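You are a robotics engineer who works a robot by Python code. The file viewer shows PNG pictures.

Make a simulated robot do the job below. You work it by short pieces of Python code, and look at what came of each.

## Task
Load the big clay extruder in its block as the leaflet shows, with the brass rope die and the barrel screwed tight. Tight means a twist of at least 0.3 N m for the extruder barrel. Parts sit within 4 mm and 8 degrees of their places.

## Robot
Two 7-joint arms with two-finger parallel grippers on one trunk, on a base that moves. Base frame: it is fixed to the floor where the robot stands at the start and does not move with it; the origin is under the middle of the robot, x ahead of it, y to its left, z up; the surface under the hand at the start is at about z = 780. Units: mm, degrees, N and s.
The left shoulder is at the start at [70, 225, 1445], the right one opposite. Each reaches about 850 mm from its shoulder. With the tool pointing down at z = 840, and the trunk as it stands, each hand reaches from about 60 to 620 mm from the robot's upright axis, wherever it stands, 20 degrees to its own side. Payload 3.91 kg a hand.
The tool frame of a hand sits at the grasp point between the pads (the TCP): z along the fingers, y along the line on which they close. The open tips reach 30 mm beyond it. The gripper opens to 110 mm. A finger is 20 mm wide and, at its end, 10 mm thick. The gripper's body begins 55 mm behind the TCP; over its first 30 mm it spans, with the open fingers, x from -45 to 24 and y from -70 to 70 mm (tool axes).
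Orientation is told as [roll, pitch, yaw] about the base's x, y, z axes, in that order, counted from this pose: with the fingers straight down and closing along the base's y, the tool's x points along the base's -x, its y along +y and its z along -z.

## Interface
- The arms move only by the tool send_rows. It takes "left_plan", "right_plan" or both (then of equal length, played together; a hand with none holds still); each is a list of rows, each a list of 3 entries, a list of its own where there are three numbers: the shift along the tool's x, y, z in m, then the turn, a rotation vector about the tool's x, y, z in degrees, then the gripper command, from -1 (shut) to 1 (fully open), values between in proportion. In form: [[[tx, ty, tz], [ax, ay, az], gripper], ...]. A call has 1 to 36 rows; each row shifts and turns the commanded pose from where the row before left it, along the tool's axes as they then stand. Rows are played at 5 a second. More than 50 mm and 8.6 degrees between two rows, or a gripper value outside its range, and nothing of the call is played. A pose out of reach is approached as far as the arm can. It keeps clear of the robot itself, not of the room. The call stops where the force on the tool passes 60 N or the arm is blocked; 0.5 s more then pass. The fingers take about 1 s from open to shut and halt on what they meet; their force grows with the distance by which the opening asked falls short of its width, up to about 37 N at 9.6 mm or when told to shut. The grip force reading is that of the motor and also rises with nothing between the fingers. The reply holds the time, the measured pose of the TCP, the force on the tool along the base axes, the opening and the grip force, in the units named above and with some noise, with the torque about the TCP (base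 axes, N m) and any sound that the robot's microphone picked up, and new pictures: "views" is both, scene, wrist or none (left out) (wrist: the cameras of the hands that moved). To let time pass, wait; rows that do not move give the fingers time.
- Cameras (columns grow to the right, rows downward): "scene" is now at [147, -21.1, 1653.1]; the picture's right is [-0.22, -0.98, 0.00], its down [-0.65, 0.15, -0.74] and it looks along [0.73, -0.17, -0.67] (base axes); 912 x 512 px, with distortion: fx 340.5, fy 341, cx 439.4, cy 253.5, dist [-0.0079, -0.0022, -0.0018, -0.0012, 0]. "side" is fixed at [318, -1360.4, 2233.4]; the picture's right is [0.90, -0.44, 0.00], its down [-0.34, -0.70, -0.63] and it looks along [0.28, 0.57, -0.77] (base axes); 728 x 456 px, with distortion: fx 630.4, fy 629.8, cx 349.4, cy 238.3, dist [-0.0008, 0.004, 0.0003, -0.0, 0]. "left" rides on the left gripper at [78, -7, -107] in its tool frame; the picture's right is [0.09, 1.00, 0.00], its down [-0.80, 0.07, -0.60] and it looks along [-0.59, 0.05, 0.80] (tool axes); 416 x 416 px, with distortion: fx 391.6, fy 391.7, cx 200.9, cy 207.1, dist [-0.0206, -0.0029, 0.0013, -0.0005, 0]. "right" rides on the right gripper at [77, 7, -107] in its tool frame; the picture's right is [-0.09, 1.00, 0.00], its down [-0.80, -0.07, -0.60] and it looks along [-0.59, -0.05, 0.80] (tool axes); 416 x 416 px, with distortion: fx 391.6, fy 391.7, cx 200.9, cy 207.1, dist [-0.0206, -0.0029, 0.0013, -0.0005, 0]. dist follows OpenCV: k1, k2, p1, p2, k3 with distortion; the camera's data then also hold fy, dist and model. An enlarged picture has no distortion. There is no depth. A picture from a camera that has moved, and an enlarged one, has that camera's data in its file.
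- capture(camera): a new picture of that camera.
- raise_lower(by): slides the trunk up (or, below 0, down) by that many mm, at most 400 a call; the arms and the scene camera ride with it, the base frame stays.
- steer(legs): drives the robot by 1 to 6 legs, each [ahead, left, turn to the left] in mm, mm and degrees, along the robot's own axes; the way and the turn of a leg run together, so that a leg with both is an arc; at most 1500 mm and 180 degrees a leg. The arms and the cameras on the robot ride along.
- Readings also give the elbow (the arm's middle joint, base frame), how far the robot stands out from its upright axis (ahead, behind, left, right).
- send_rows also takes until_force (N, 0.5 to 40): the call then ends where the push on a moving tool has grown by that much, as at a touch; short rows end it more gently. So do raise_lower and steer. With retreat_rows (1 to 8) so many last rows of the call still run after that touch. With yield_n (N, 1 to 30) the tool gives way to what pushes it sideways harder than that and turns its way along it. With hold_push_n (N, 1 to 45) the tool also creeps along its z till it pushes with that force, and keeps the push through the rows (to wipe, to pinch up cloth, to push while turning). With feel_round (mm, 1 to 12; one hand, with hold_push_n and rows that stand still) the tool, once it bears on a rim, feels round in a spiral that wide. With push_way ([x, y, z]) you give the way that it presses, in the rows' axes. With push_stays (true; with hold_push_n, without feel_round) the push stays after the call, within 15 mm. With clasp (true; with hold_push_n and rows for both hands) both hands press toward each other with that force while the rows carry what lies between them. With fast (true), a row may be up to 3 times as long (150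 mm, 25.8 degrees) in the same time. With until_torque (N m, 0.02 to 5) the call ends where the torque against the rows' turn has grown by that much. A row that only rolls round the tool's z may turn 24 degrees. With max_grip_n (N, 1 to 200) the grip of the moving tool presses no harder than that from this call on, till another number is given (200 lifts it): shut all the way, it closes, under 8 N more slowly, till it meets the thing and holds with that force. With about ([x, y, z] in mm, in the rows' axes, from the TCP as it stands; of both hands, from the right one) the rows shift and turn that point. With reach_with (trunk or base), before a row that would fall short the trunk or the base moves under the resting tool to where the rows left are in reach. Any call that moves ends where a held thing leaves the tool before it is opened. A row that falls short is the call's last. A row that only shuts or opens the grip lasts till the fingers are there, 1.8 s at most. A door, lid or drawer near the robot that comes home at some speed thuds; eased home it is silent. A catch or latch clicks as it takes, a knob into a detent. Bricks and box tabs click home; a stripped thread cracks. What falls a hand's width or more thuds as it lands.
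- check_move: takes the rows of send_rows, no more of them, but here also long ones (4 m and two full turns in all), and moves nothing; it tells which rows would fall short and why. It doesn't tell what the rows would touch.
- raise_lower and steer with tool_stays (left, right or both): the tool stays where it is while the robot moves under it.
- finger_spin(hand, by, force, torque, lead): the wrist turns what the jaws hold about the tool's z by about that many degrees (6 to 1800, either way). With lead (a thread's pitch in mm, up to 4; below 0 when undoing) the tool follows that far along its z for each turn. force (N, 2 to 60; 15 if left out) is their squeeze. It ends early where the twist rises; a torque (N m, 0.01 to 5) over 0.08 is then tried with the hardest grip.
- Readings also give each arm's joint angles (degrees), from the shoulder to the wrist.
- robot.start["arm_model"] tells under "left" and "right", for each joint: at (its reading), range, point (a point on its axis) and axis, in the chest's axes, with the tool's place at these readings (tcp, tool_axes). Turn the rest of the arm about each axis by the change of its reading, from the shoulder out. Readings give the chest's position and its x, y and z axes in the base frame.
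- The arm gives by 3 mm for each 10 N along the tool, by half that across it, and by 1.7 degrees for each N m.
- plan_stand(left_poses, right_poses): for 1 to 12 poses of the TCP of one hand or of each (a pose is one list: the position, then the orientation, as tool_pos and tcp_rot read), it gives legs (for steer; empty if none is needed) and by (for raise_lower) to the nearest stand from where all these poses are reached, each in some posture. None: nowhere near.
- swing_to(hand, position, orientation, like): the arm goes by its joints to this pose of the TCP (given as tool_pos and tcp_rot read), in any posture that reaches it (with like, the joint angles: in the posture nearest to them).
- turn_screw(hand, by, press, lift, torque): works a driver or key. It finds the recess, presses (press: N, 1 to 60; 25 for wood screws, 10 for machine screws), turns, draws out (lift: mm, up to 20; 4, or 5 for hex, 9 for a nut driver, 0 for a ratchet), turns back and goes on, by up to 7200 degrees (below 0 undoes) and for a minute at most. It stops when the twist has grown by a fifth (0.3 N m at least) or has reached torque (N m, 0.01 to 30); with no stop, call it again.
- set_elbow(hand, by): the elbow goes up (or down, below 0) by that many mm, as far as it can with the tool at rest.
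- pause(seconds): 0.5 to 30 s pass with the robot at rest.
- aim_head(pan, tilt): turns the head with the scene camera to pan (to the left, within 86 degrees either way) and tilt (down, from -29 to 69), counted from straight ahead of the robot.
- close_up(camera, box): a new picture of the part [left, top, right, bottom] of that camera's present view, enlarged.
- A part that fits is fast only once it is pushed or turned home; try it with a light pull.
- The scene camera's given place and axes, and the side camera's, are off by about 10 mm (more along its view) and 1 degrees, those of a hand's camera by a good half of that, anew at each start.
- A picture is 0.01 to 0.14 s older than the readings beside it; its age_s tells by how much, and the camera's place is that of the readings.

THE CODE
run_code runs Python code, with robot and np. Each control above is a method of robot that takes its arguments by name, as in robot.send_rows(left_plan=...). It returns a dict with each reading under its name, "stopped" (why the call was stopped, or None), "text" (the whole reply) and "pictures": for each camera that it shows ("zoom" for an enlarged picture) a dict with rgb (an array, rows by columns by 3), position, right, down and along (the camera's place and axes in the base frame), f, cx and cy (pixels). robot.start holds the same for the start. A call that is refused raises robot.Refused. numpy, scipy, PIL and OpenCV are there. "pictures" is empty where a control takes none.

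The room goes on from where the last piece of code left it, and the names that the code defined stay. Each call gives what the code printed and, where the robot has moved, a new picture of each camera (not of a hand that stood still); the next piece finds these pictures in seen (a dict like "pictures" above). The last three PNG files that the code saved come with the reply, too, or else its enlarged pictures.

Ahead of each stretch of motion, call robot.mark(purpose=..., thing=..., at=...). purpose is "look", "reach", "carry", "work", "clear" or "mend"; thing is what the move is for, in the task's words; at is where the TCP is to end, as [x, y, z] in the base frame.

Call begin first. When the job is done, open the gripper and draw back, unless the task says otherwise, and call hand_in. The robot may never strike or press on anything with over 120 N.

Request:
begin()

```text
The code runs in /workdir/runs/start0.
time: 0.0
left_tool_pos: [443.3, 216.1, 960.6]
left_tcp_rot: [0.0, 0.1, 0.0]
left_force: [0.1, 0.3, -0.1]
left_torque: [0.0, 0.0, 0.01]
left_opening: 109.9
left_grip_force: 0.1
left_joint angles: [-1.8, 0.3, -2.2, 96.1, 3.3, -94.2, -1.1]
left_elbow: [81.5, 225.1, 1145.4]
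right_tool_pos: [395.7, -200.4, 960.0]
right_tcp_rot: [0.0, 0.1, 0.0]
right_force: [-0.6, 0.2, 0.5]
right_torque: [-0.02, 0.0, 0.0]
right_opening: 110.3
right_grip_force: 0.0
right_joint angles: [-10.8, 0.3, -3.1, 104.7, -4.6, -93.9, 7.7]
right_elbow: [34.7, -225.1, 1145.0]
trunk travel left (down, up): [-940.0, 0.0]
robot x, y, heading: [0.5, 2.7, 0.2]
stands out: [489.0, 265.0, 286.0, 281.0]
chest position: [3.2, -0.3, 1444.5]
chest axes: [[1.0, 0.0, -0.0026], [0.0, 1.0, 0.0], [0.0026, 0.0, 1.0]]
head pan, tilt: [-12.8, 41.7]
at 0 s; pictures: scene, right, left, side
```

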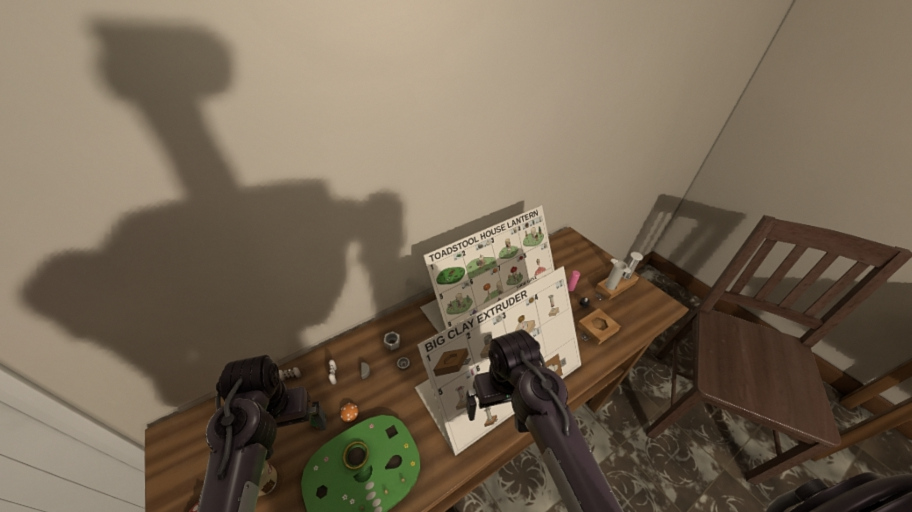

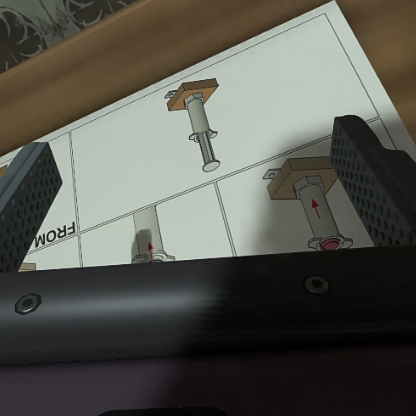

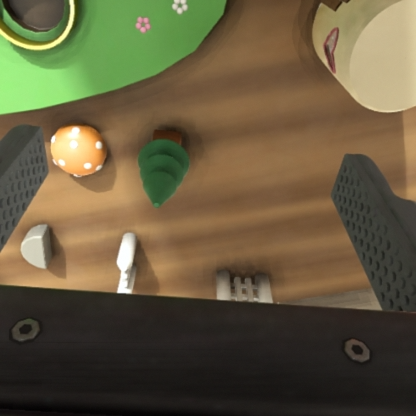

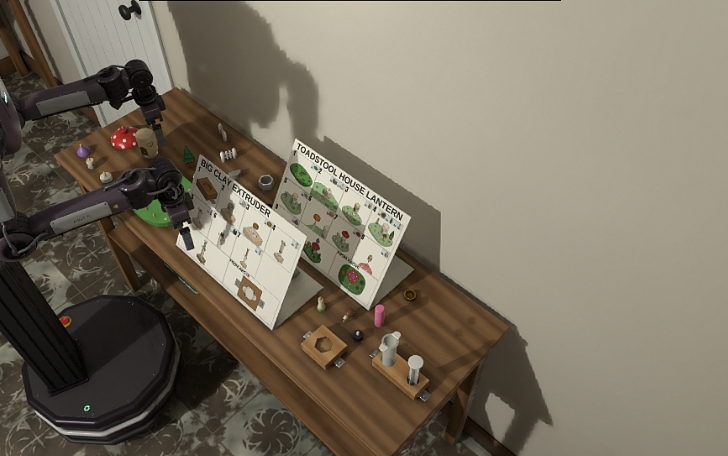

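```python
import numpy as np, cv2
from PIL import Image
print(robot.start.keys())
print(robot.start["arm_model"])
for k,p in robot.start["pictures"].items():
    print(k,{kk:vv for kk,vv in p.items() if kk!='rgb'})
r=robot.close_up(camera="side",box=[170,145,320,335])
print(r["text"])
r=robot.close_up(camera="side",box=[290,275,450,410])
r=robot.close_up(camera="scene",box=[410,260,600,460])
```

```text
dict_keys(['stopped', 'text', 'time', 'left_tool_pos', 'left_tcp_rot', 'left_force', 'left_torque', 'left_opening', 'left_grip_force', 'left_joint angles', 'left_elbow', 'right_tool_pos', 'right_tcp_rot', 'right_force', 'right_torque', 'right_opening', 'right_grip_force', 'right_joint angles', 'right_elbow', 'trunk travel left (down, up)', 'robot x, y, heading', 'stands out', 'chest position', 'chest axes', 'head pan, tilt', 'pictures', 'arm_model'])
{'left': {'at': [-1.81, 0.31, -2.18, 96.13, 3.29, -94.23, -1.09], 'range': [[-66.0, 170.0], [-23.0, 147.0], [-147.0, 147.0], [2.0, 144.0], [-84.0, 84.0], [-115.0, 115.0], [-172.0, 172.0]], 'point': [[66.3, 155.0, 0.4], [66.3, 225.0, 0.4], [63.7, 225.5, -89.6], [77.5, 225.9, -300.1], [363.0, 214.9, -297.9], [437.8, 216.4, -292.0], [438.0, 216.4, -347.0]], 'axis': [[0.0, -1.0, 0.0], [0.9996, 0.0, -0.029], [0.029, -0.0055, 0.9996], [-0.0382, -0.9993, -0.0044], [-0.0779, -0.0014, 0.997], [0.019, -0.9998, 0.0001], [-0.0042, 0.0, 1.0]], 'slides': [False, False, False, False, False, False, False], 'tcp': [438.6, 216.4, -482.0], 'tool_axes': [[-1.0, -0.0001, -0.0042], [-0.0001, 1.0, 0.0], [0.0042, 0.0, -1.0]]}, 'right': {'at': [-10.77, 0.27, -3.09, 104.74, -4.65, -93.9, 7.72], 'range': [[-66.0, 170.0], [-23.0, 147.0], [-147.0, 147.0], [2.0, 144.0], [-84.0, 84.0], [-115.0, 115.0], [-172.0, 172.0]], 'point': [[66.3, -155.0, 0.4], [66.3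, -225.0, 0.4], [49.7, -225.5, -88.1], [30.6, -225.4, -298.2], [315.9, -210.0, -297.6], [390.0, -200.0, -292.2], [390.3, -200.0, -347.2]], 'axis': [[0.0, -1.0, 0.0], [-0.9829, 0.0, 0.1842], [-0.1842, -0.0047, -0.9829], [0.0538, -0.9985, -0.0053], [0.0716, 0.0092, -0.9974], [0.1343, -0.9909, 0.0005], [0.0042, 0.0001, -1.0]], 'slides': [False, False, False, False, False, False, False], 'tcp': [390.8, -199.9, -482.2], 'tool_axes': [[-1.0, 0.0, -0.0042], [0.0, 1.0, 0.0001], [0.0042, 0.0001, -1.0]]}}
scene {'position': array([ 147. ,  -21.1, 1653.1]), 'right': array([-2.216e-01, -9.751e-01,  6.000e-04]), 'down': array([-0.6508,  0.1474, -0.7448]), 'along': array([ 0.7262, -0.1654, -0.6673]), 'f': 340.5, 'cx': 439.4, 'cy': 253.5, 'fy': 341.0, 'dist': array([-0.0079, -0.0022, -0.0018, -0.0012,  0.    ]), 'model': 'radial', 'age_s': 0.041}
right {'position': array([ 319. , -192.1, 1068.2]), 'right': array([ 8.780e-02,  9.961e-01, -6.000e-04]), 'down': array([ 0.8017, -0.0704,  0.5936]), 'along': array([ 0.5913, -0.0526, -0.8047]), 'f': 391.6, 'cx': 200.9, 'cy': 207.1, 'fy': 391.7, 'dist': array([-0.0206, -0.0029,  0.0013, -0.0005,  0.    ]), 'model': 'radial', 'age_s': 0.024}
left {'position': array([ 366.1,  209.5, 1066.3]), 'right': array([-8.86e-02,  9.96e-01,  5.00e-04]), 'down': array([0.8011, 0.0709, 0.5943]), 'along': array([ 0.5919,  0.0531, -0.8042]), 'f': 391.6, 'cx': 200.9, 'cy': 207.1, 'fy': 391.7, 'dist': array([-0.0206, -0.0029,  0.0013, -0.0005,  0.    ]), 'model': 'radial', 'age_s': 0.043}
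side {'position': array([  318. , -1360.4,  2233.4]), 'right': array([ 0.8987, -0.4386,  0.    ]), 'down': array([-0.3397, -0.696 , -0.6326]), 'along': array([ 0.2774,  0.5685, -0.7745]), 'f': 630.4, 'cx': 349.4, 'cy': 238.3, 'fy': 629.8, 'dist': array([-0.0008,  0.004 ,  0.0003, -0.    ,  0.    ]), 'model': 'radial', 'age_s': 0.031}
2.38 times; it has an f, cx and cy of its own
at 0 s; pictures: 002_zoom.png, 003_zoom.png, 004_zoom.png
```

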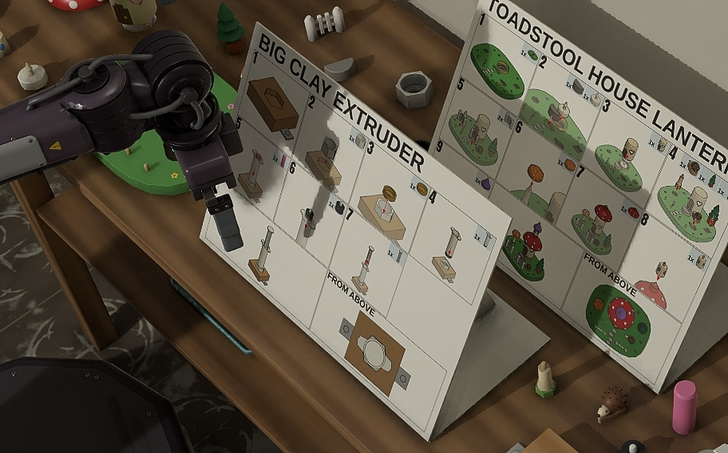

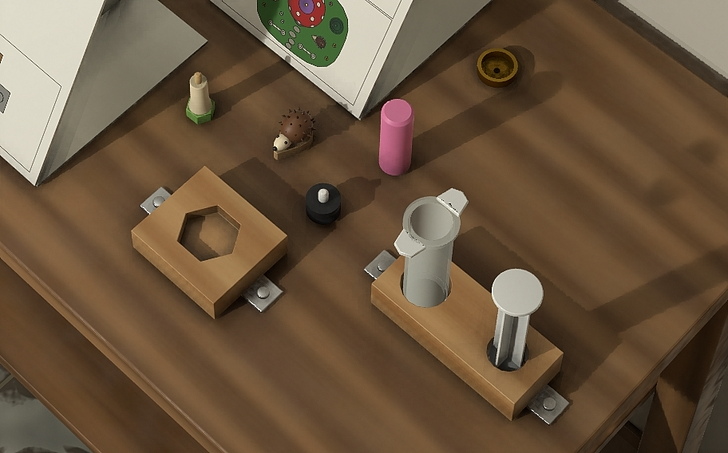

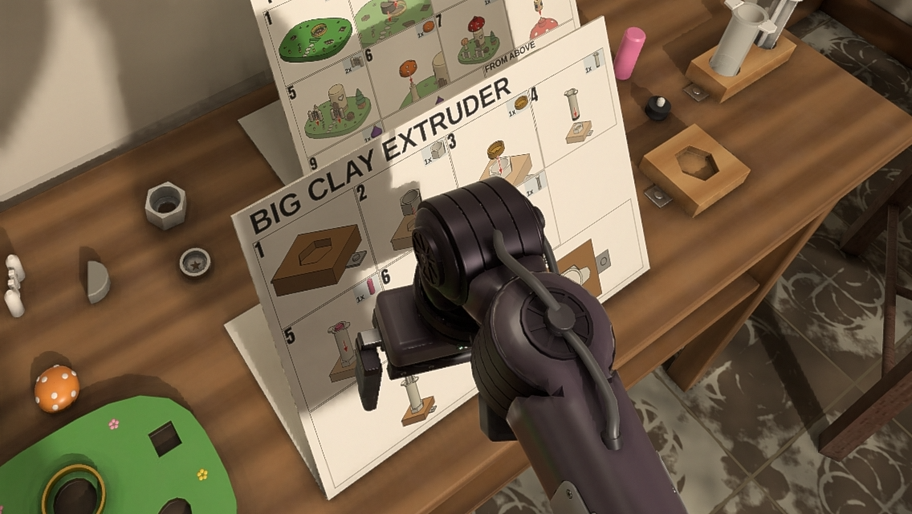

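```python
def cu(cam,box,name=None,scale=1):
    r=robot.close_up(camera=cam,box=box)
    p=r["pictures"]["zoom"]
    if name:
        im=Image.fromarray(p["rgb"])
        if scale!=1: im=im.resize((int(im.width*scale),int(im.height*scale)),Image.LANCZOS)
        im.save(name)
    return p
cu("side",[180,160,260,240],"a.png",1.6)
cu("side",[215,190,305,275],"b.png",1.6)
cu("side",[180,225,290,325],"c.png",1.6)
```

```text
at 0 s; pictures: a.png, b.png, c.png
```

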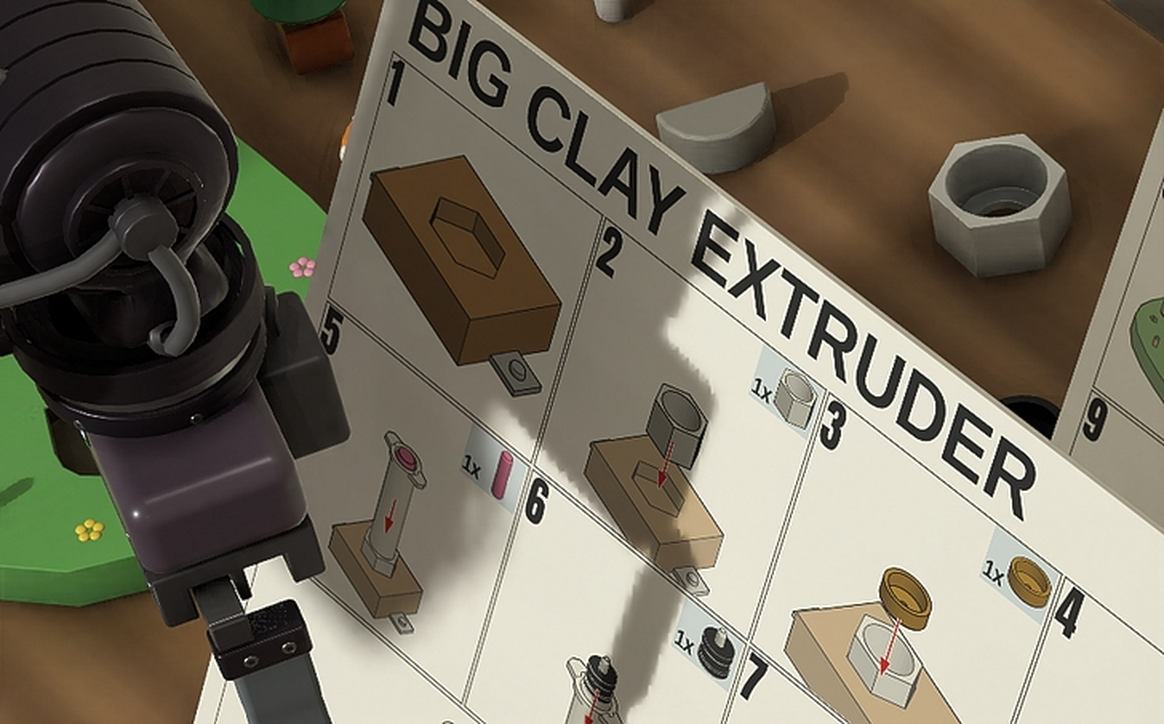

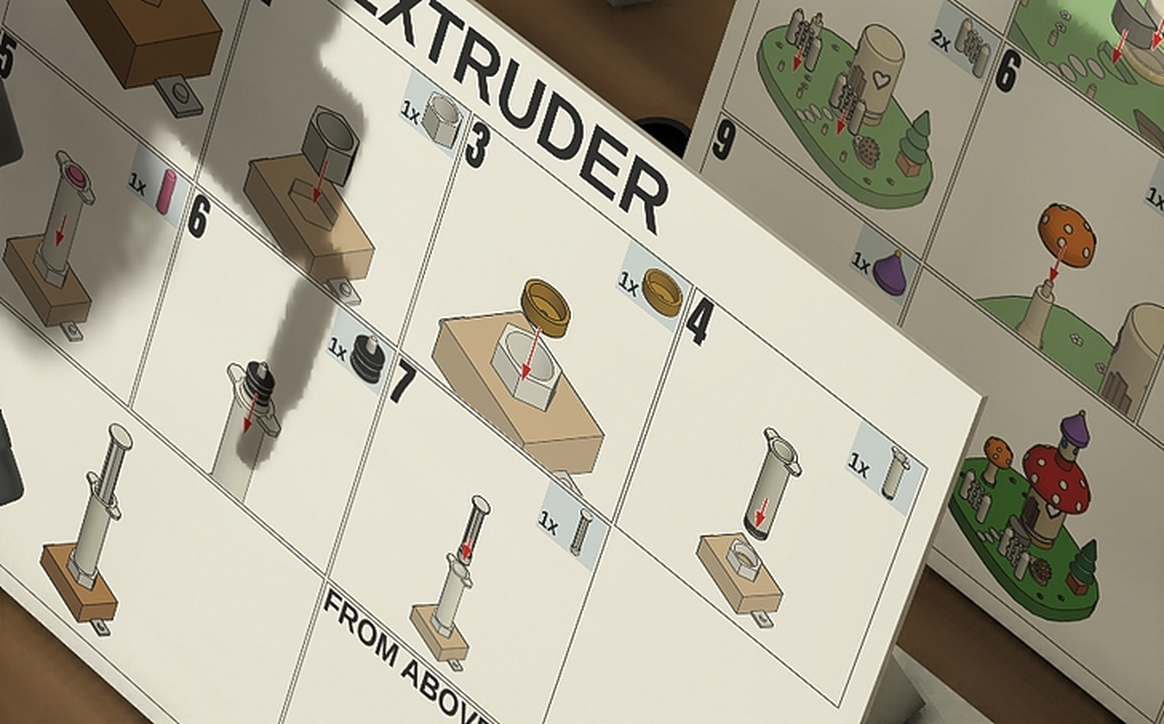

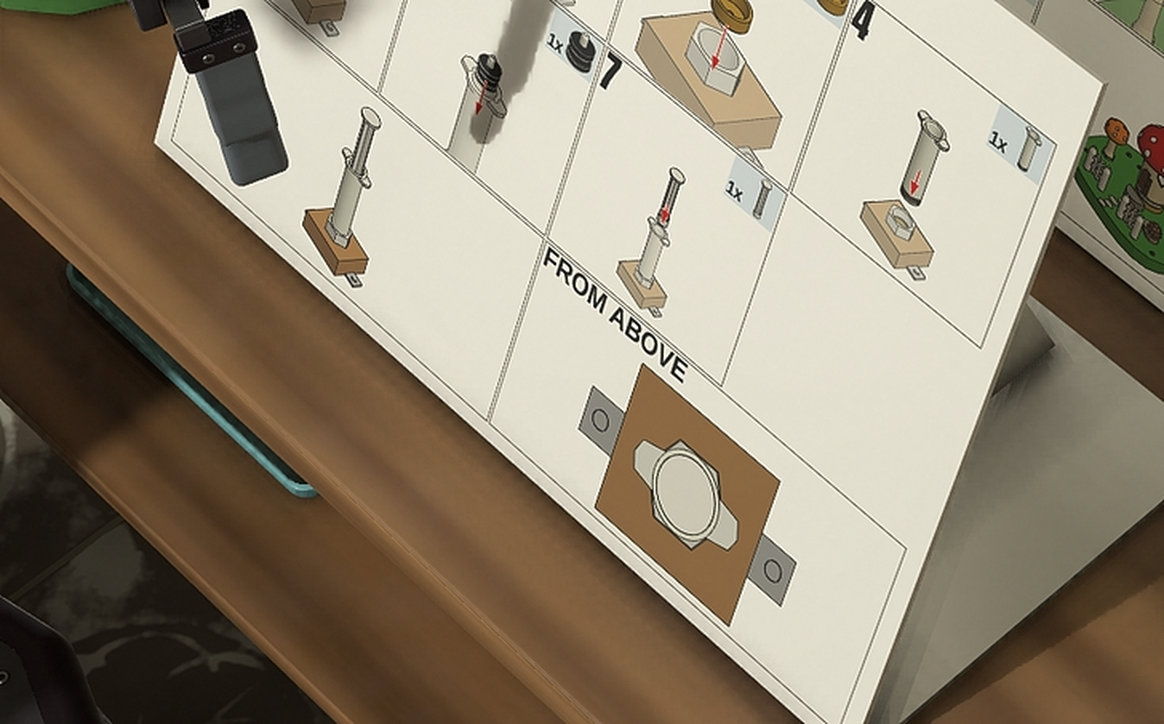

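```python
cu("side",[205,200,275,250],"a.png",1.6)
cu("scene",[370,320,440,380],"b.png",1.3)
cu("scene",[555,235,665,355],"c.png",1.3)
```

```text
at 0 s; pictures: a.png, b.png, c.png
```

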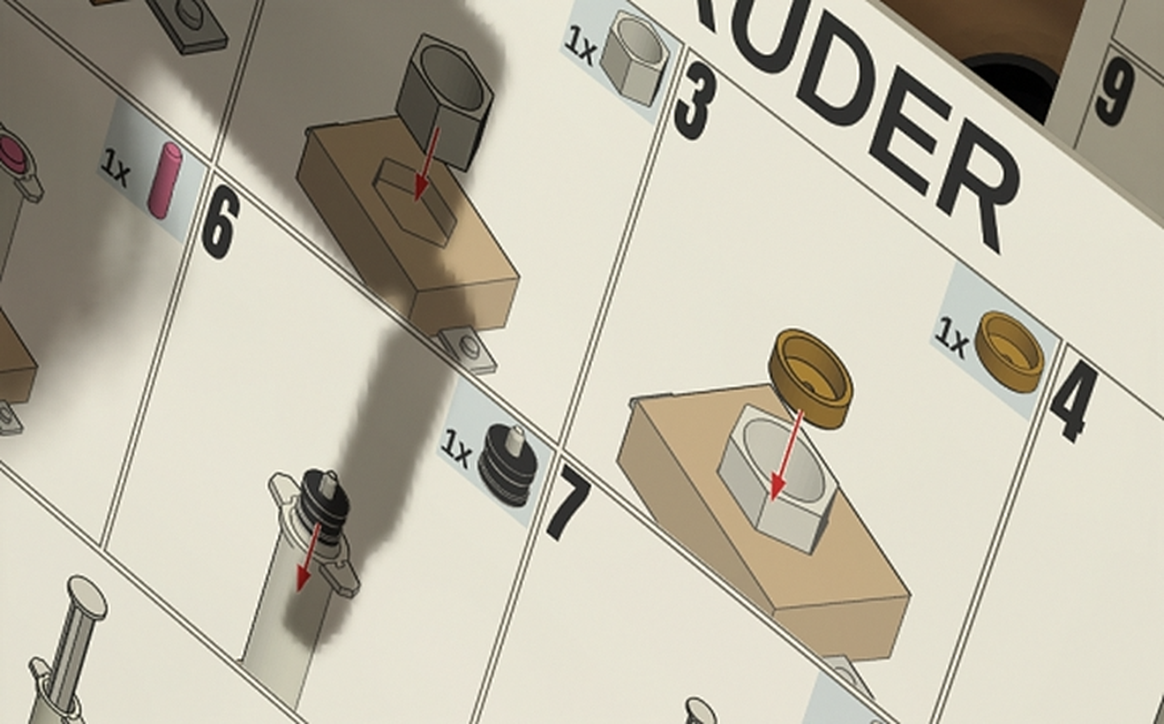

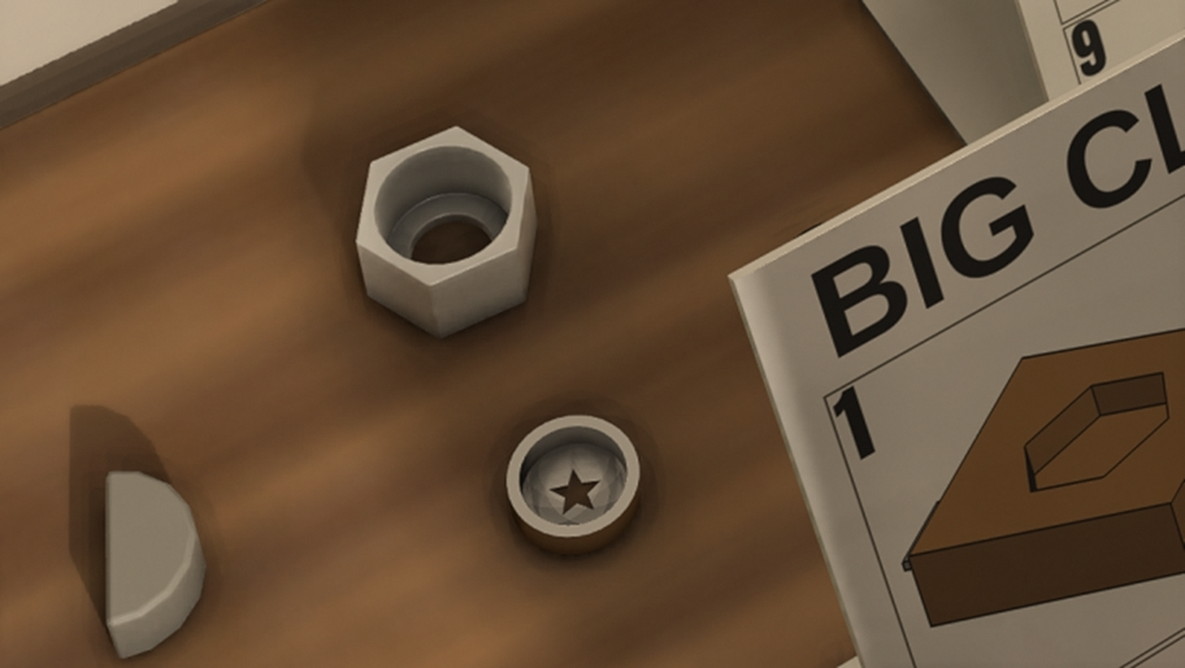

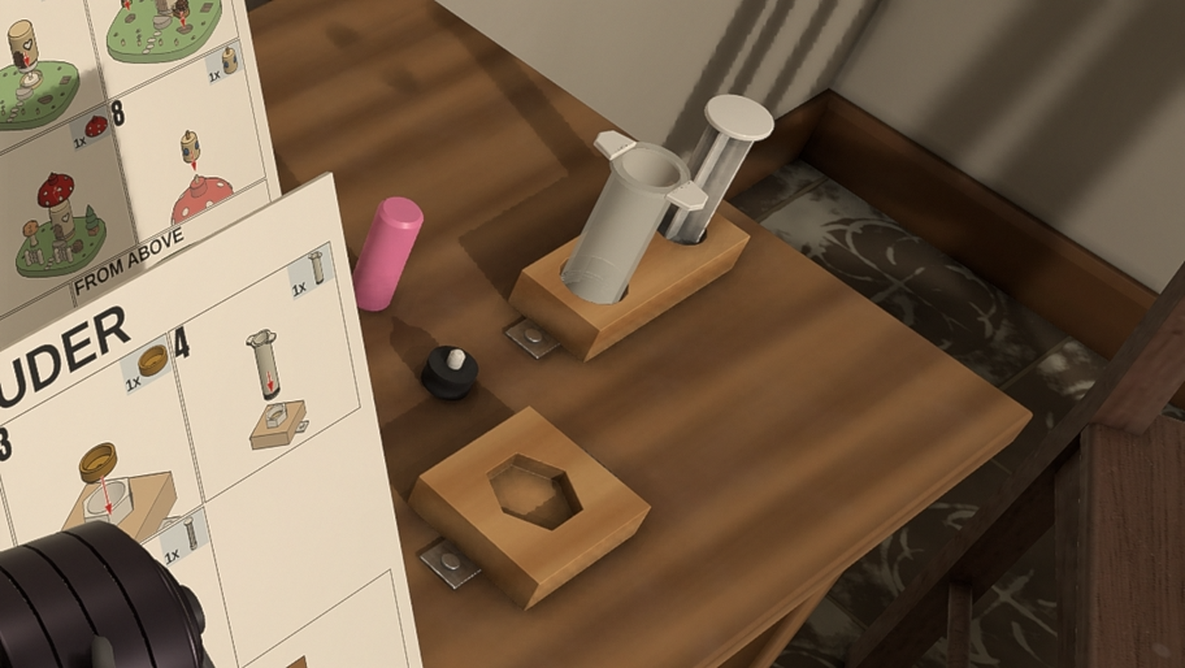

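```python
cu("side",[295,315,375,375],"a.png",1.6)
cu("side",[360,320,440,405],"b.png",1.6)
cu("side",[345,280,425,345],"c.png",1.6)
```

```text
at 0 s; pictures: a.png, b.png, c.png
```

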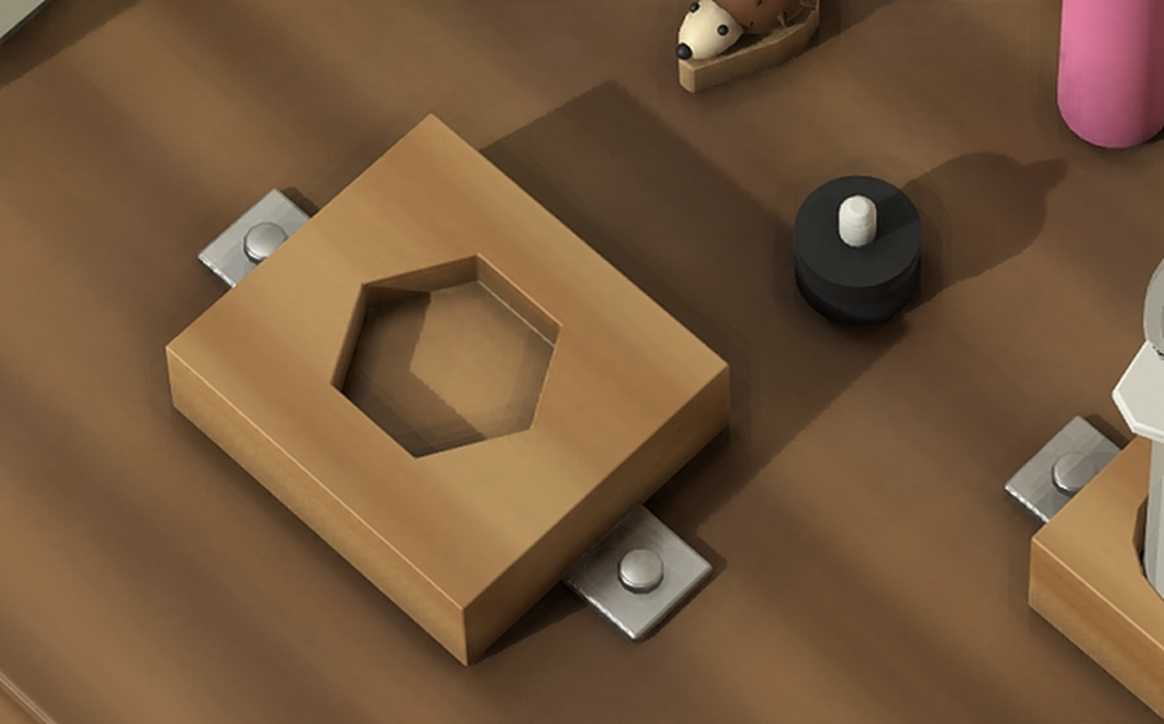

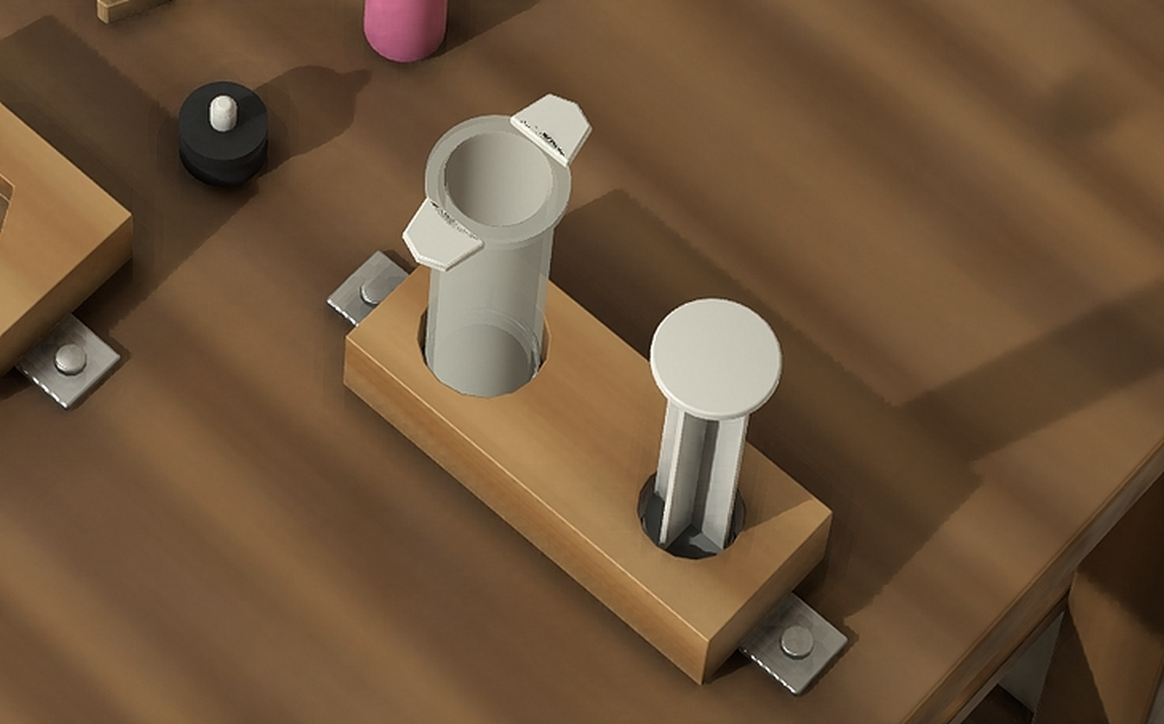

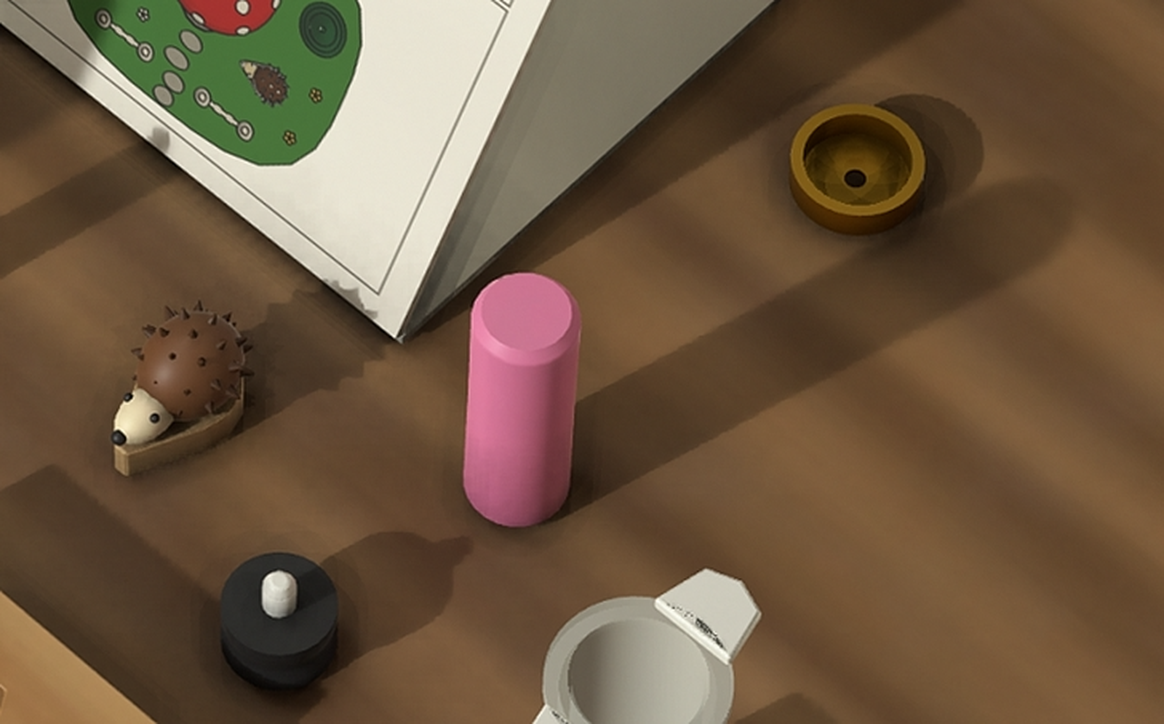

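```python
from scipy.spatial.transform import Rotation as Rot
def ray(p,u,v):
    fx=p['f']; fy=p.get('fy',fx)
    x=(u-p['cx'])/fx; y=(v-p['cy'])/fy
    if 'dist' in p and p['dist'] is not None and np.any(p['dist']):
        K=np.array([[fx,0,p['cx']],[0,fy,p['cy']],[0,0,1]])
        x,y=cv2.undistortPoints(np.array([[[u,v]]],float),K,np.array(p['dist'],float))[0,0]
    d=np.array(p['right'])*x+np.array(p['down'])*y+np.array(p['along'])
    return np.array(p['position'],float),d/np.linalg.norm(d)
def onz(p,u,v,z):
    o,d=ray(p,u,v); return o+d*(z-o[2])/d[2]
def proj(p,X):
    X=np.atleast_2d(X)-np.array(p['position'])
    c=np.stack([X@p['right'],X@p['down'],X@p['along']],1)
    fx=p['f']; fy=p.get('fy',fx)
    K=np.array([[fx,0,p['cx']],[0,fy,p['cy']],[0,0,1]])
    dist=np.array(p.get('dist',np.zeros(5)),float) if p.get('dist') is not None else np.zeros(5)
    return cv2.projectPoints(c,np.zeros(3),np.zeros(3),K,dist)[0][:,0]
def tri(*rays):
    A=np.zeros((3,3));b=np.zeros(3)
    for o,d in rays:
        M=np.eye(3)-np.outer(d,d);A+=M;b+=M@o
    X=np.linalg.solve(A,b)
    return X,[float(np.linalg.norm((np.eye(3)-np.outer(d,d))@(X-o))) for o,d in rays]
np.set_printoptions(precision=1,suppress=True)
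S0=robot.start["pictures"]["scene"];D0=robot.start["pictures"]["side"]
sc1=cu("scene",[555,235,665,355]); sc2=cu("scene",[370,320,440,380])
sd1=cu("side",[295,315,375,375]); sd2=cu("side",[360,320,440,405]); sd3=cu("side",[345,280,425,345]); sd4=cu("side",[180,160,260,240])
print({k:v for k,v in sc1.items() if k!='rgb'},sc1['rgb'].shape,sd1['rgb'].shape)
def R(p,u,v,s): return ray(p,(u+.5)/s-.5,(v+.5)/s-.5)
pairs={
'blk far-left':(R(sc1,530,406,1.3),R(sd1,728,364,1.6)),
'blk a':(R(sc1,651,508,1.3),R(sd1,466,608,1.6)),
'blk b':(R(sc1,539,584,1.3),R(sd1,167,347,1.6)),
'blk c':(R(sc1,415,482,1.3),R(sd1,432,114,1.6)),
'tab':(R(sc1,451,560,1.3),R(sd1,265,240,1.6)),
'pist':(R(sc1,457,353,1.3),R(sd1,858,206,1.6)),
'clay':(R(sc1,402,211,1.3),R(sd3,527,313,1.6)),
'barrel':(R(sc1,650,167,1.3),R(sd2,498,180,1.6)),
'plunger':(R(sc1,739,117,1.3),R(sd2,716,355,1.6)),
'cap':(R(sc2,443,204,1.3),R(sd4,997,178,1.6)),
}
for k,v in pairs.items(): print(k,*tri(*v))
o,d=R(sd3,858,158,1.6); print('die',o+d*(795-o[2])/d[2])
cu("side",[230,170,300,220],"a.png",1.5)
cu("scene",[130,330,450,512],"b.png",1.3)
cu("side",[380,260,560,456],"c.png",1.3)
```

```text
{'position': array([ 147. ,  -21.1, 1653.1]), 'right': array([-0.2, -1. ,  0. ]), 'down': array([-0.7,  0.1, -0.7]), 'along': array([ 0.7, -0.2, -0.7]), 'f': 1447.0, 'cx': -273.5, 'cy': 78.3, 'age_s': 0.041} (514, 912, 3) (453, 728, 3)
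blk far-left [ 669.6 -641.3  840. ] [9.75423416444943, 9.754234164449624]
blk a [ 597.6 -667.6  836.7] [9.331917140396767, 9.331917140396449]
blk b [ 568.  -584.6  836.3] [10.545780823500447, 10.54578082350023]
blk c [ 640.3 -556.7  835.3] [9.720485812962467, 9.720485812962107]
tab [ 600.1 -560.1  819. ] [10.739375575884862, 10.739375575884583]
pist [ 710.2 -620.4  842.8] [10.054278999510148, 10.05427899951044]
clay [ 777.1 -608.9  892.9] [9.291725038675839, 9.291725038675953]
barrel [ 741.  -725.1  936.4] [9.479632973037107, 9.479632973037226]
plunger [ 767.2 -798.8  936.5] [8.407000140443666, 8.407000140443708]
cap [693.8 -16.7 852.5] [10.38460125797456, 10.384601257974703]
die [ 895.1 -555.5  795. ]
at 0 s; pictures: a.png, b.png, c.png
```

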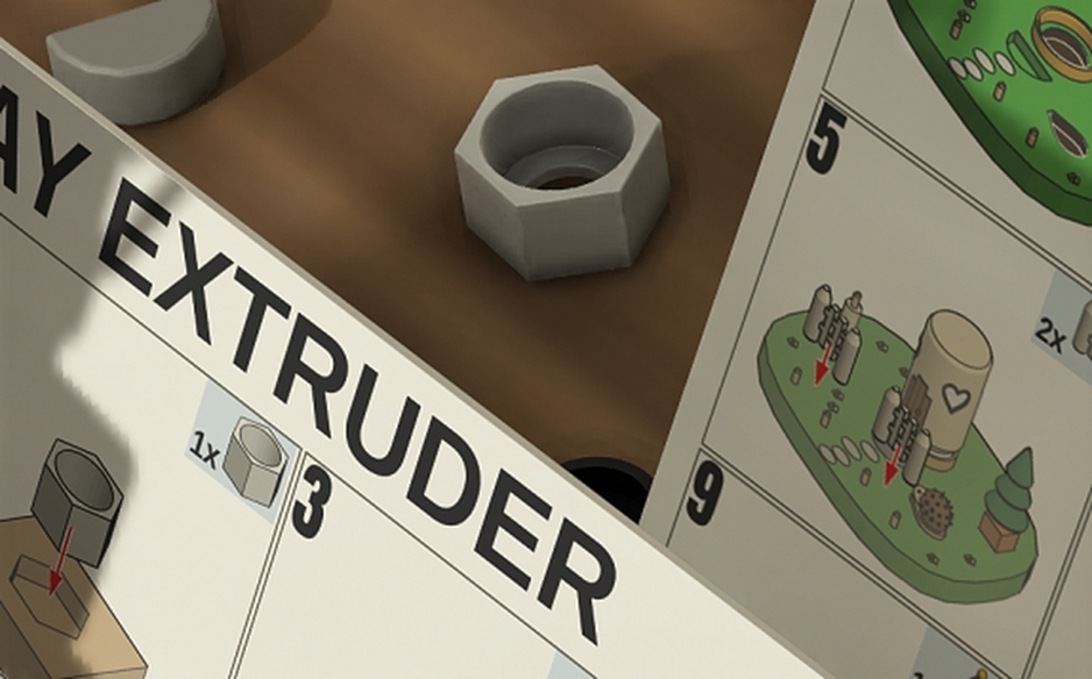

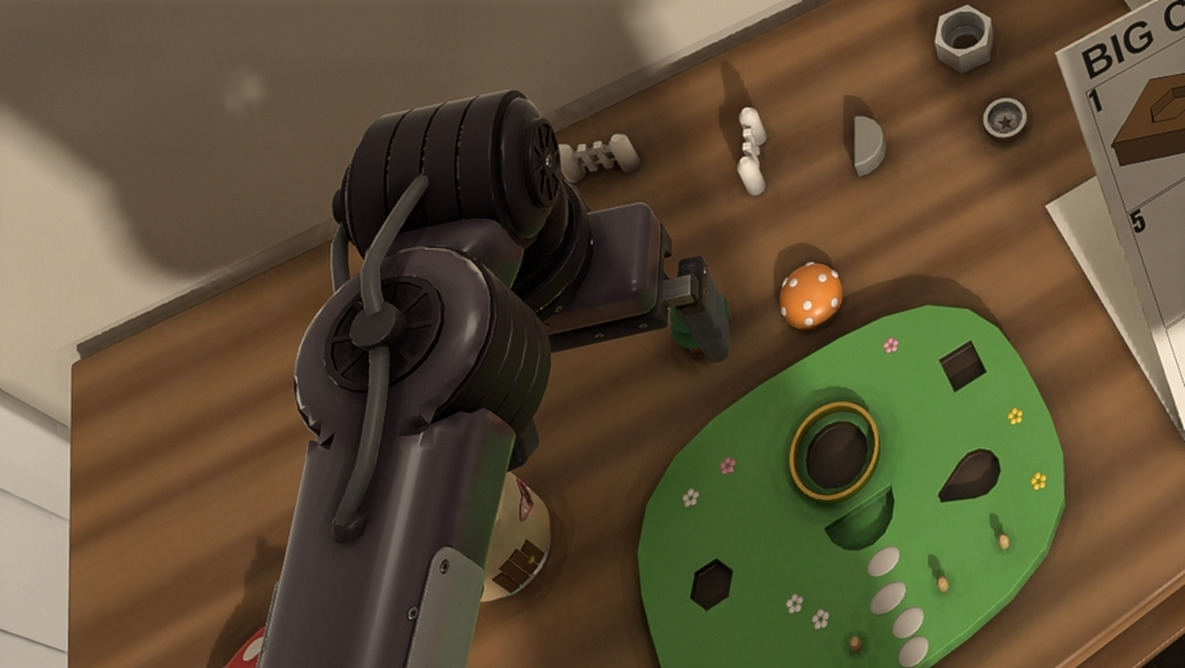

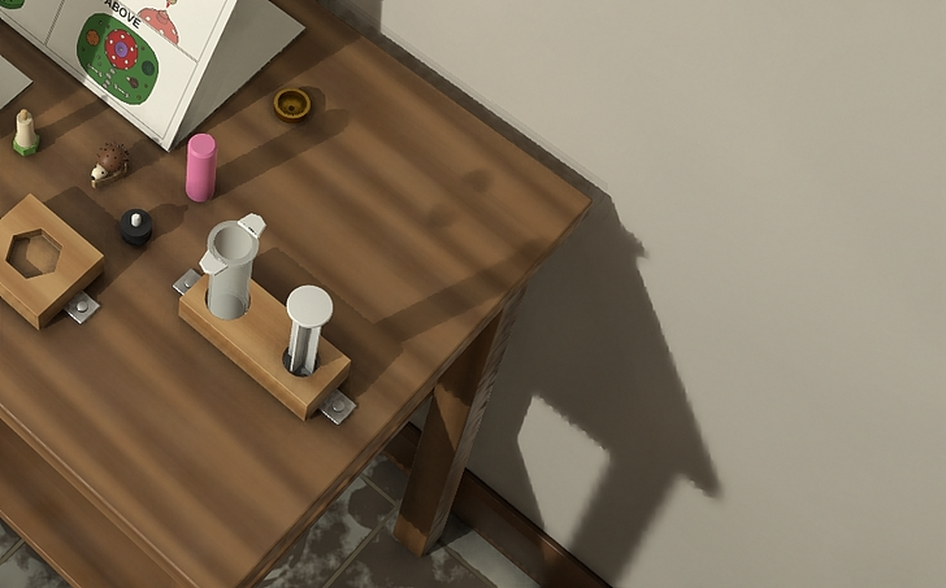

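```python
for nm,(u,v) in {'T far-left':(145,428),'T far-right':(570,227),'T near-right':(688,311),'T front':(450,505),'leaf1 near-left':(455,455),'leaf1 near-right':(583,367),'leaf1 back-left':(416,385),'leaf2 backleft':(421,308)}.items():
    print(nm,onz(S0,u,v,780))
for nm,(u,v) in {'T far-left':(177,88),'T near-left':(54,155),'T far-right':(509,327),'T near-right':(387,456),'leaf1 near-left':(176,243),'leaf1 near-right':(273,330),'leaf2 near-right':(369,309),'leaf2 back-right':(413,269),'leaf1 back-right':(323,288)}.items():
    print('side',nm,onz(D0,u,v,780))
for nm,(u,v) in {'chair fl foot':(648,434),'chair fr foot':(749,479),'chair rl foot':(663,357)}.items():
    print(nm,onz(S0,u,v,0))
for nm,(u,v) in {'seat fl':(697,393),'seat fr':(840,444),'seat rl':(701,312)}.items():
    print(nm,onz(S0,u,v,450))
print('leaf1 top L',tri(ray(S0,418,345),ray(D0,198,154)))
print('leaf1 top R',tri(ray(S0,565,267),ray(D0,306,236)))
print('leaf2 top L',tri(ray(S0,423,255),ray(D0,296,139)))
print('leaf2 top R',tri(ray(S0,541,206),ray(D0,411,215)))
cu("left",[0,0,416,416],"a.png",2.4)
cu("right",[0,0,416,416],"b.png",2.4)
cu("side",[0,200,260,456],"c.png",1.6)
```

```text
T far-left [628.8 609.7 780. ]
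T far-right [1137.9 -811.7  780. ]
T near-right [ 643.6 -964.6  780. ]
T front [314.7 -83.2 780. ]
leaf1 near-left [ 405.6 -117.9  780. ]
leaf1 near-right [ 541.6 -525.6  780. ]
leaf1 back-left [594.4 -58.9 780. ]
leaf2 backleft [ 850.9 -120.   780. ]
side T far-left [580.7 631.8 780. ]
side T near-left [110.2 462.  780. ]
side T far-right [1087.3 -755.4  780. ]
side T near-right [ 630.6 -918.7  780. ]
side leaf1 near-left [369.6 -84.6 780. ]
side leaf1 near-right [ 517.6 -487.7  780. ]
side leaf2 near-right [ 777.3 -540.9  780. ]
side leaf2 back-right [ 952.4 -475.5  780. ]
side leaf1 back-right [ 693.4 -422.6  780. ]
chair fl foot [  519.6 -1091.9     0. ]
chair fr foot [  260.3 -1392.3     0. ]
chair rl foot [  848.1 -1435.3     0. ]
seat fl [  500.3 -1070.    450. ]
seat fr [  237.4 -1404.5   450. ]
seat rl [  813.1 -1374.3   450. ]
leaf1 top L (array([ 507.3,  -67.2, 1079.8]), [11.731989543931821, 11.731989543932134])
leaf1 top R (array([ 650.7, -452.7, 1074.6]), [7.763326668711804, 7.763326668711571])
leaf2 top L (array([ 763.2, -124.7, 1077.9]), [9.771664462401795, 9.771664462401802])
leaf2 top R (array([ 904.8, -507.5, 1077.9]), [5.589887617109013, 5.589887617108673])
at 0 s; pictures: a.png, b.png, c.png
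```

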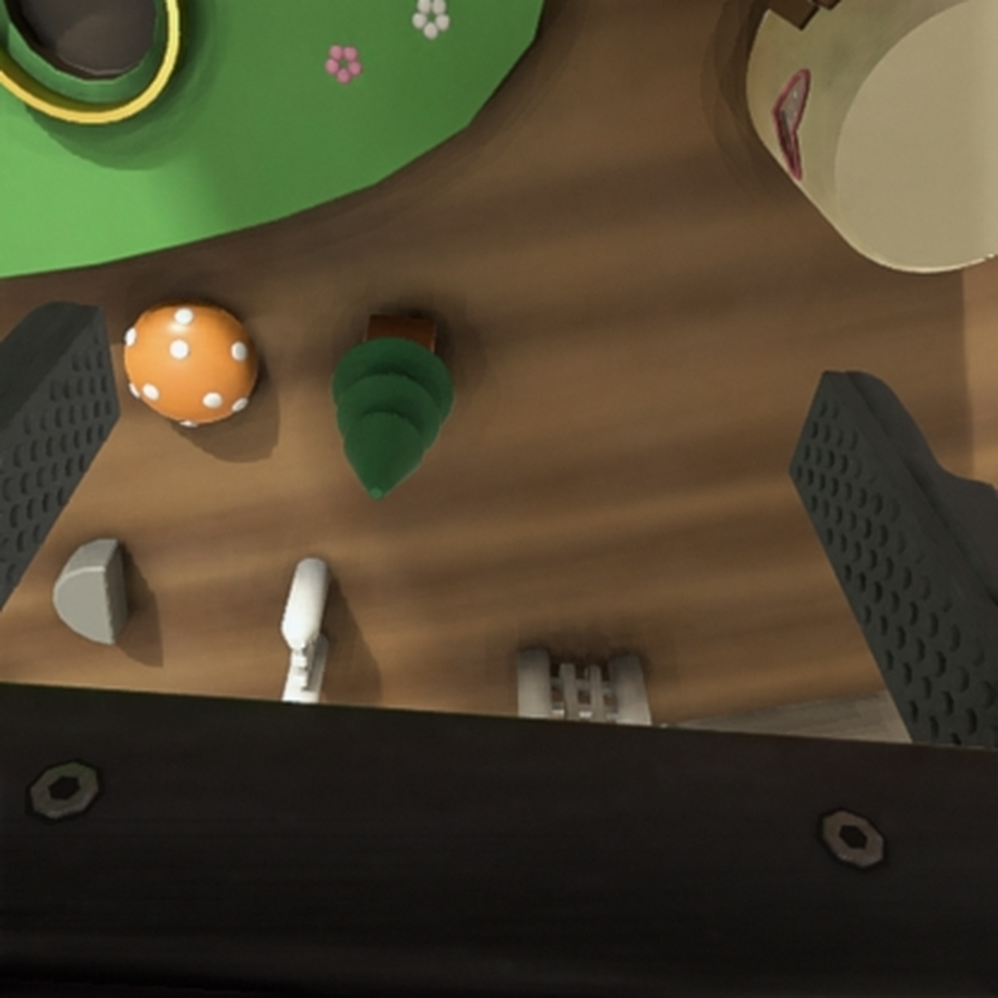

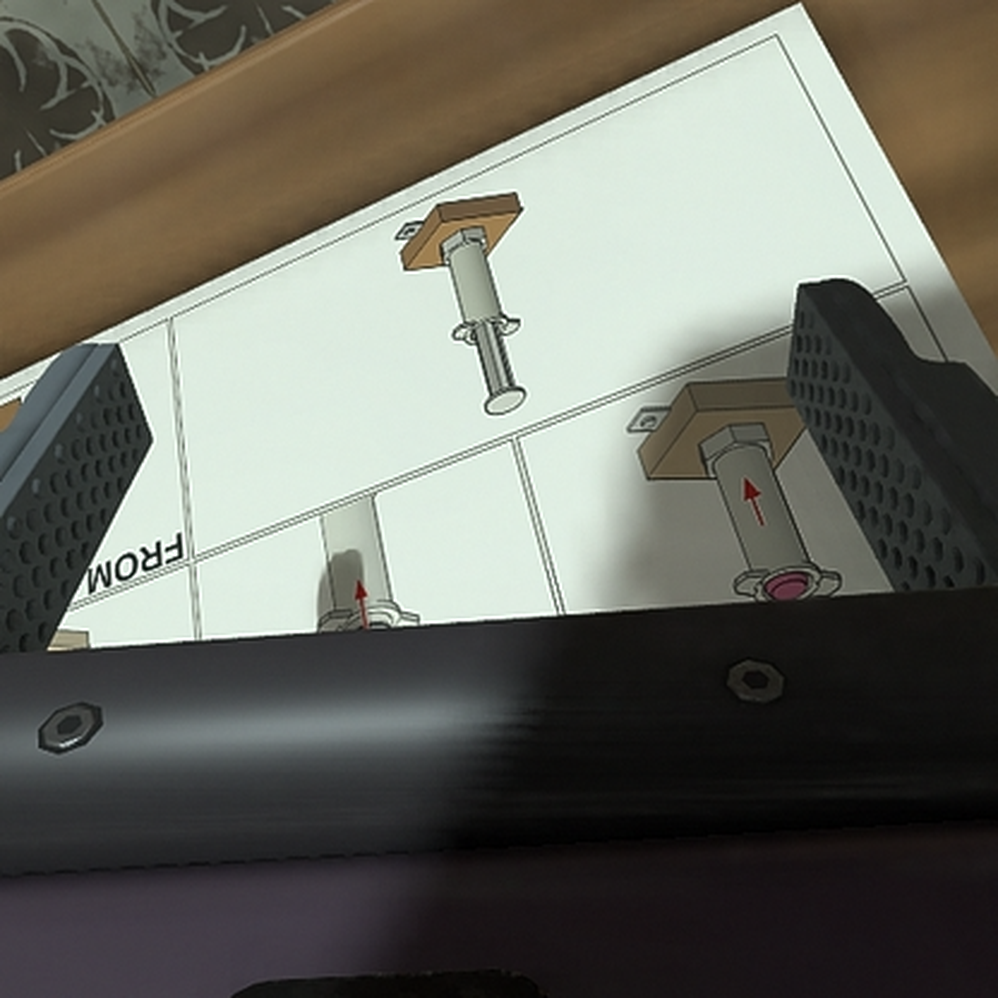

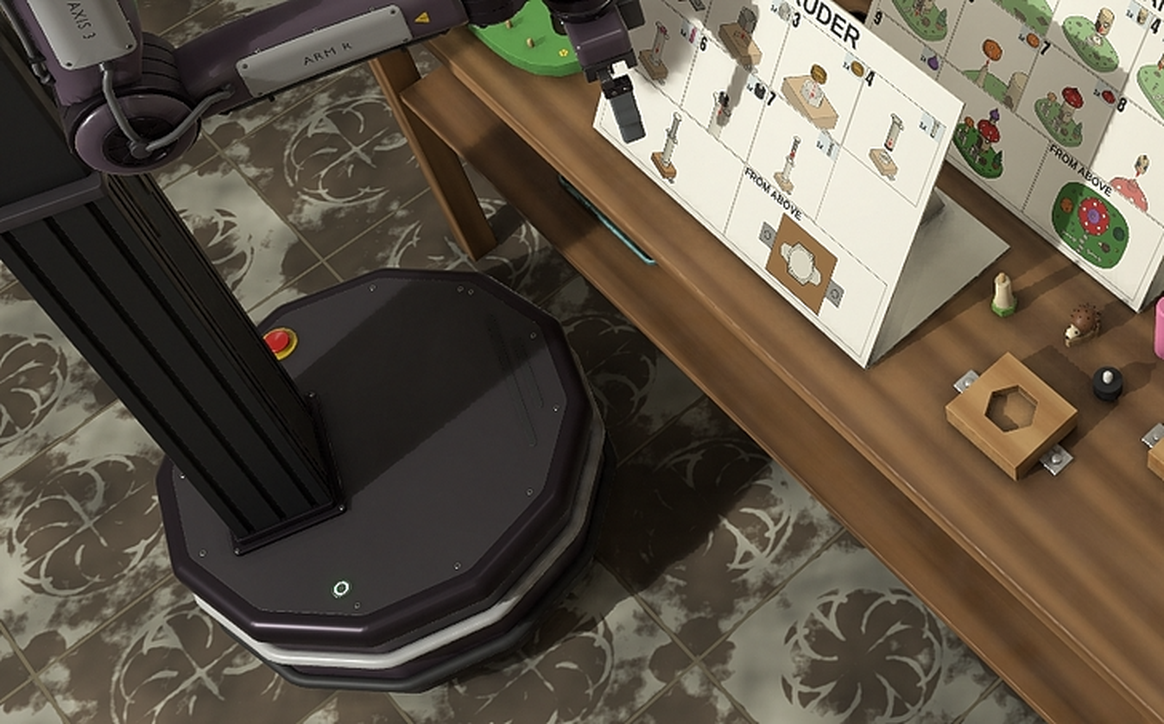

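```python
from PIL import ImageDraw
PICS={}
def grid(p,name,scale=1.0,pts=None,step=None):
    im=Image.fromarray(p["rgb"])
    if scale!=1: im=im.resize((int(round(im.width*scale)),int(round(im.height*scale))),Image.LANCZOS)
    if pts is not None:
        d=ImageDraw.Draw(im)
        for (u,v) in pts:
            u=(u+.5)*scale-.5; v=(v+.5)*scale-.5
            d.line([u-5,v,u+5,v],fill=(255,0,0)); d.line([u,v-5,u,v+5],fill=(255,0,0))
    im.save(name)
def take(key,cam,box,name=None,scale=1.0):
    r=robot.close_up(camera=cam,box=box); p=r["pictures"]["zoom"]; p['cam']=cam; p['scale']=scale
    PICS[key]=p
    if name: grid(p,name,scale)
    return p
take('L0','left',[0,0,416,416],None,2.4); take('R0','right',[0,0,416,416],None,2.4)
for k,p in dict(sc1=sc1,sc2=sc2).items(): p['cam']='scene';p['scale']=1.3;PICS[k]=p
for k,p in dict(sd1=sd1,sd2=sd2,sd3=sd3,sd4=sd4).items(): p['cam']='side';p['scale']=1.6;PICS[k]=p
take('sc3','scene',[300,345,470,470],'a.png',1.4)
take('sd5','side',[120,120,260,250],'b.png',1.8)
take('sd6','side',[165,195,295,335],'c.png',1.8)
print(PICS['R0']['rgb'].shape)
```

```text
(416, 416, 3)
at 0 s; pictures: a.png, b.png, c.png
```

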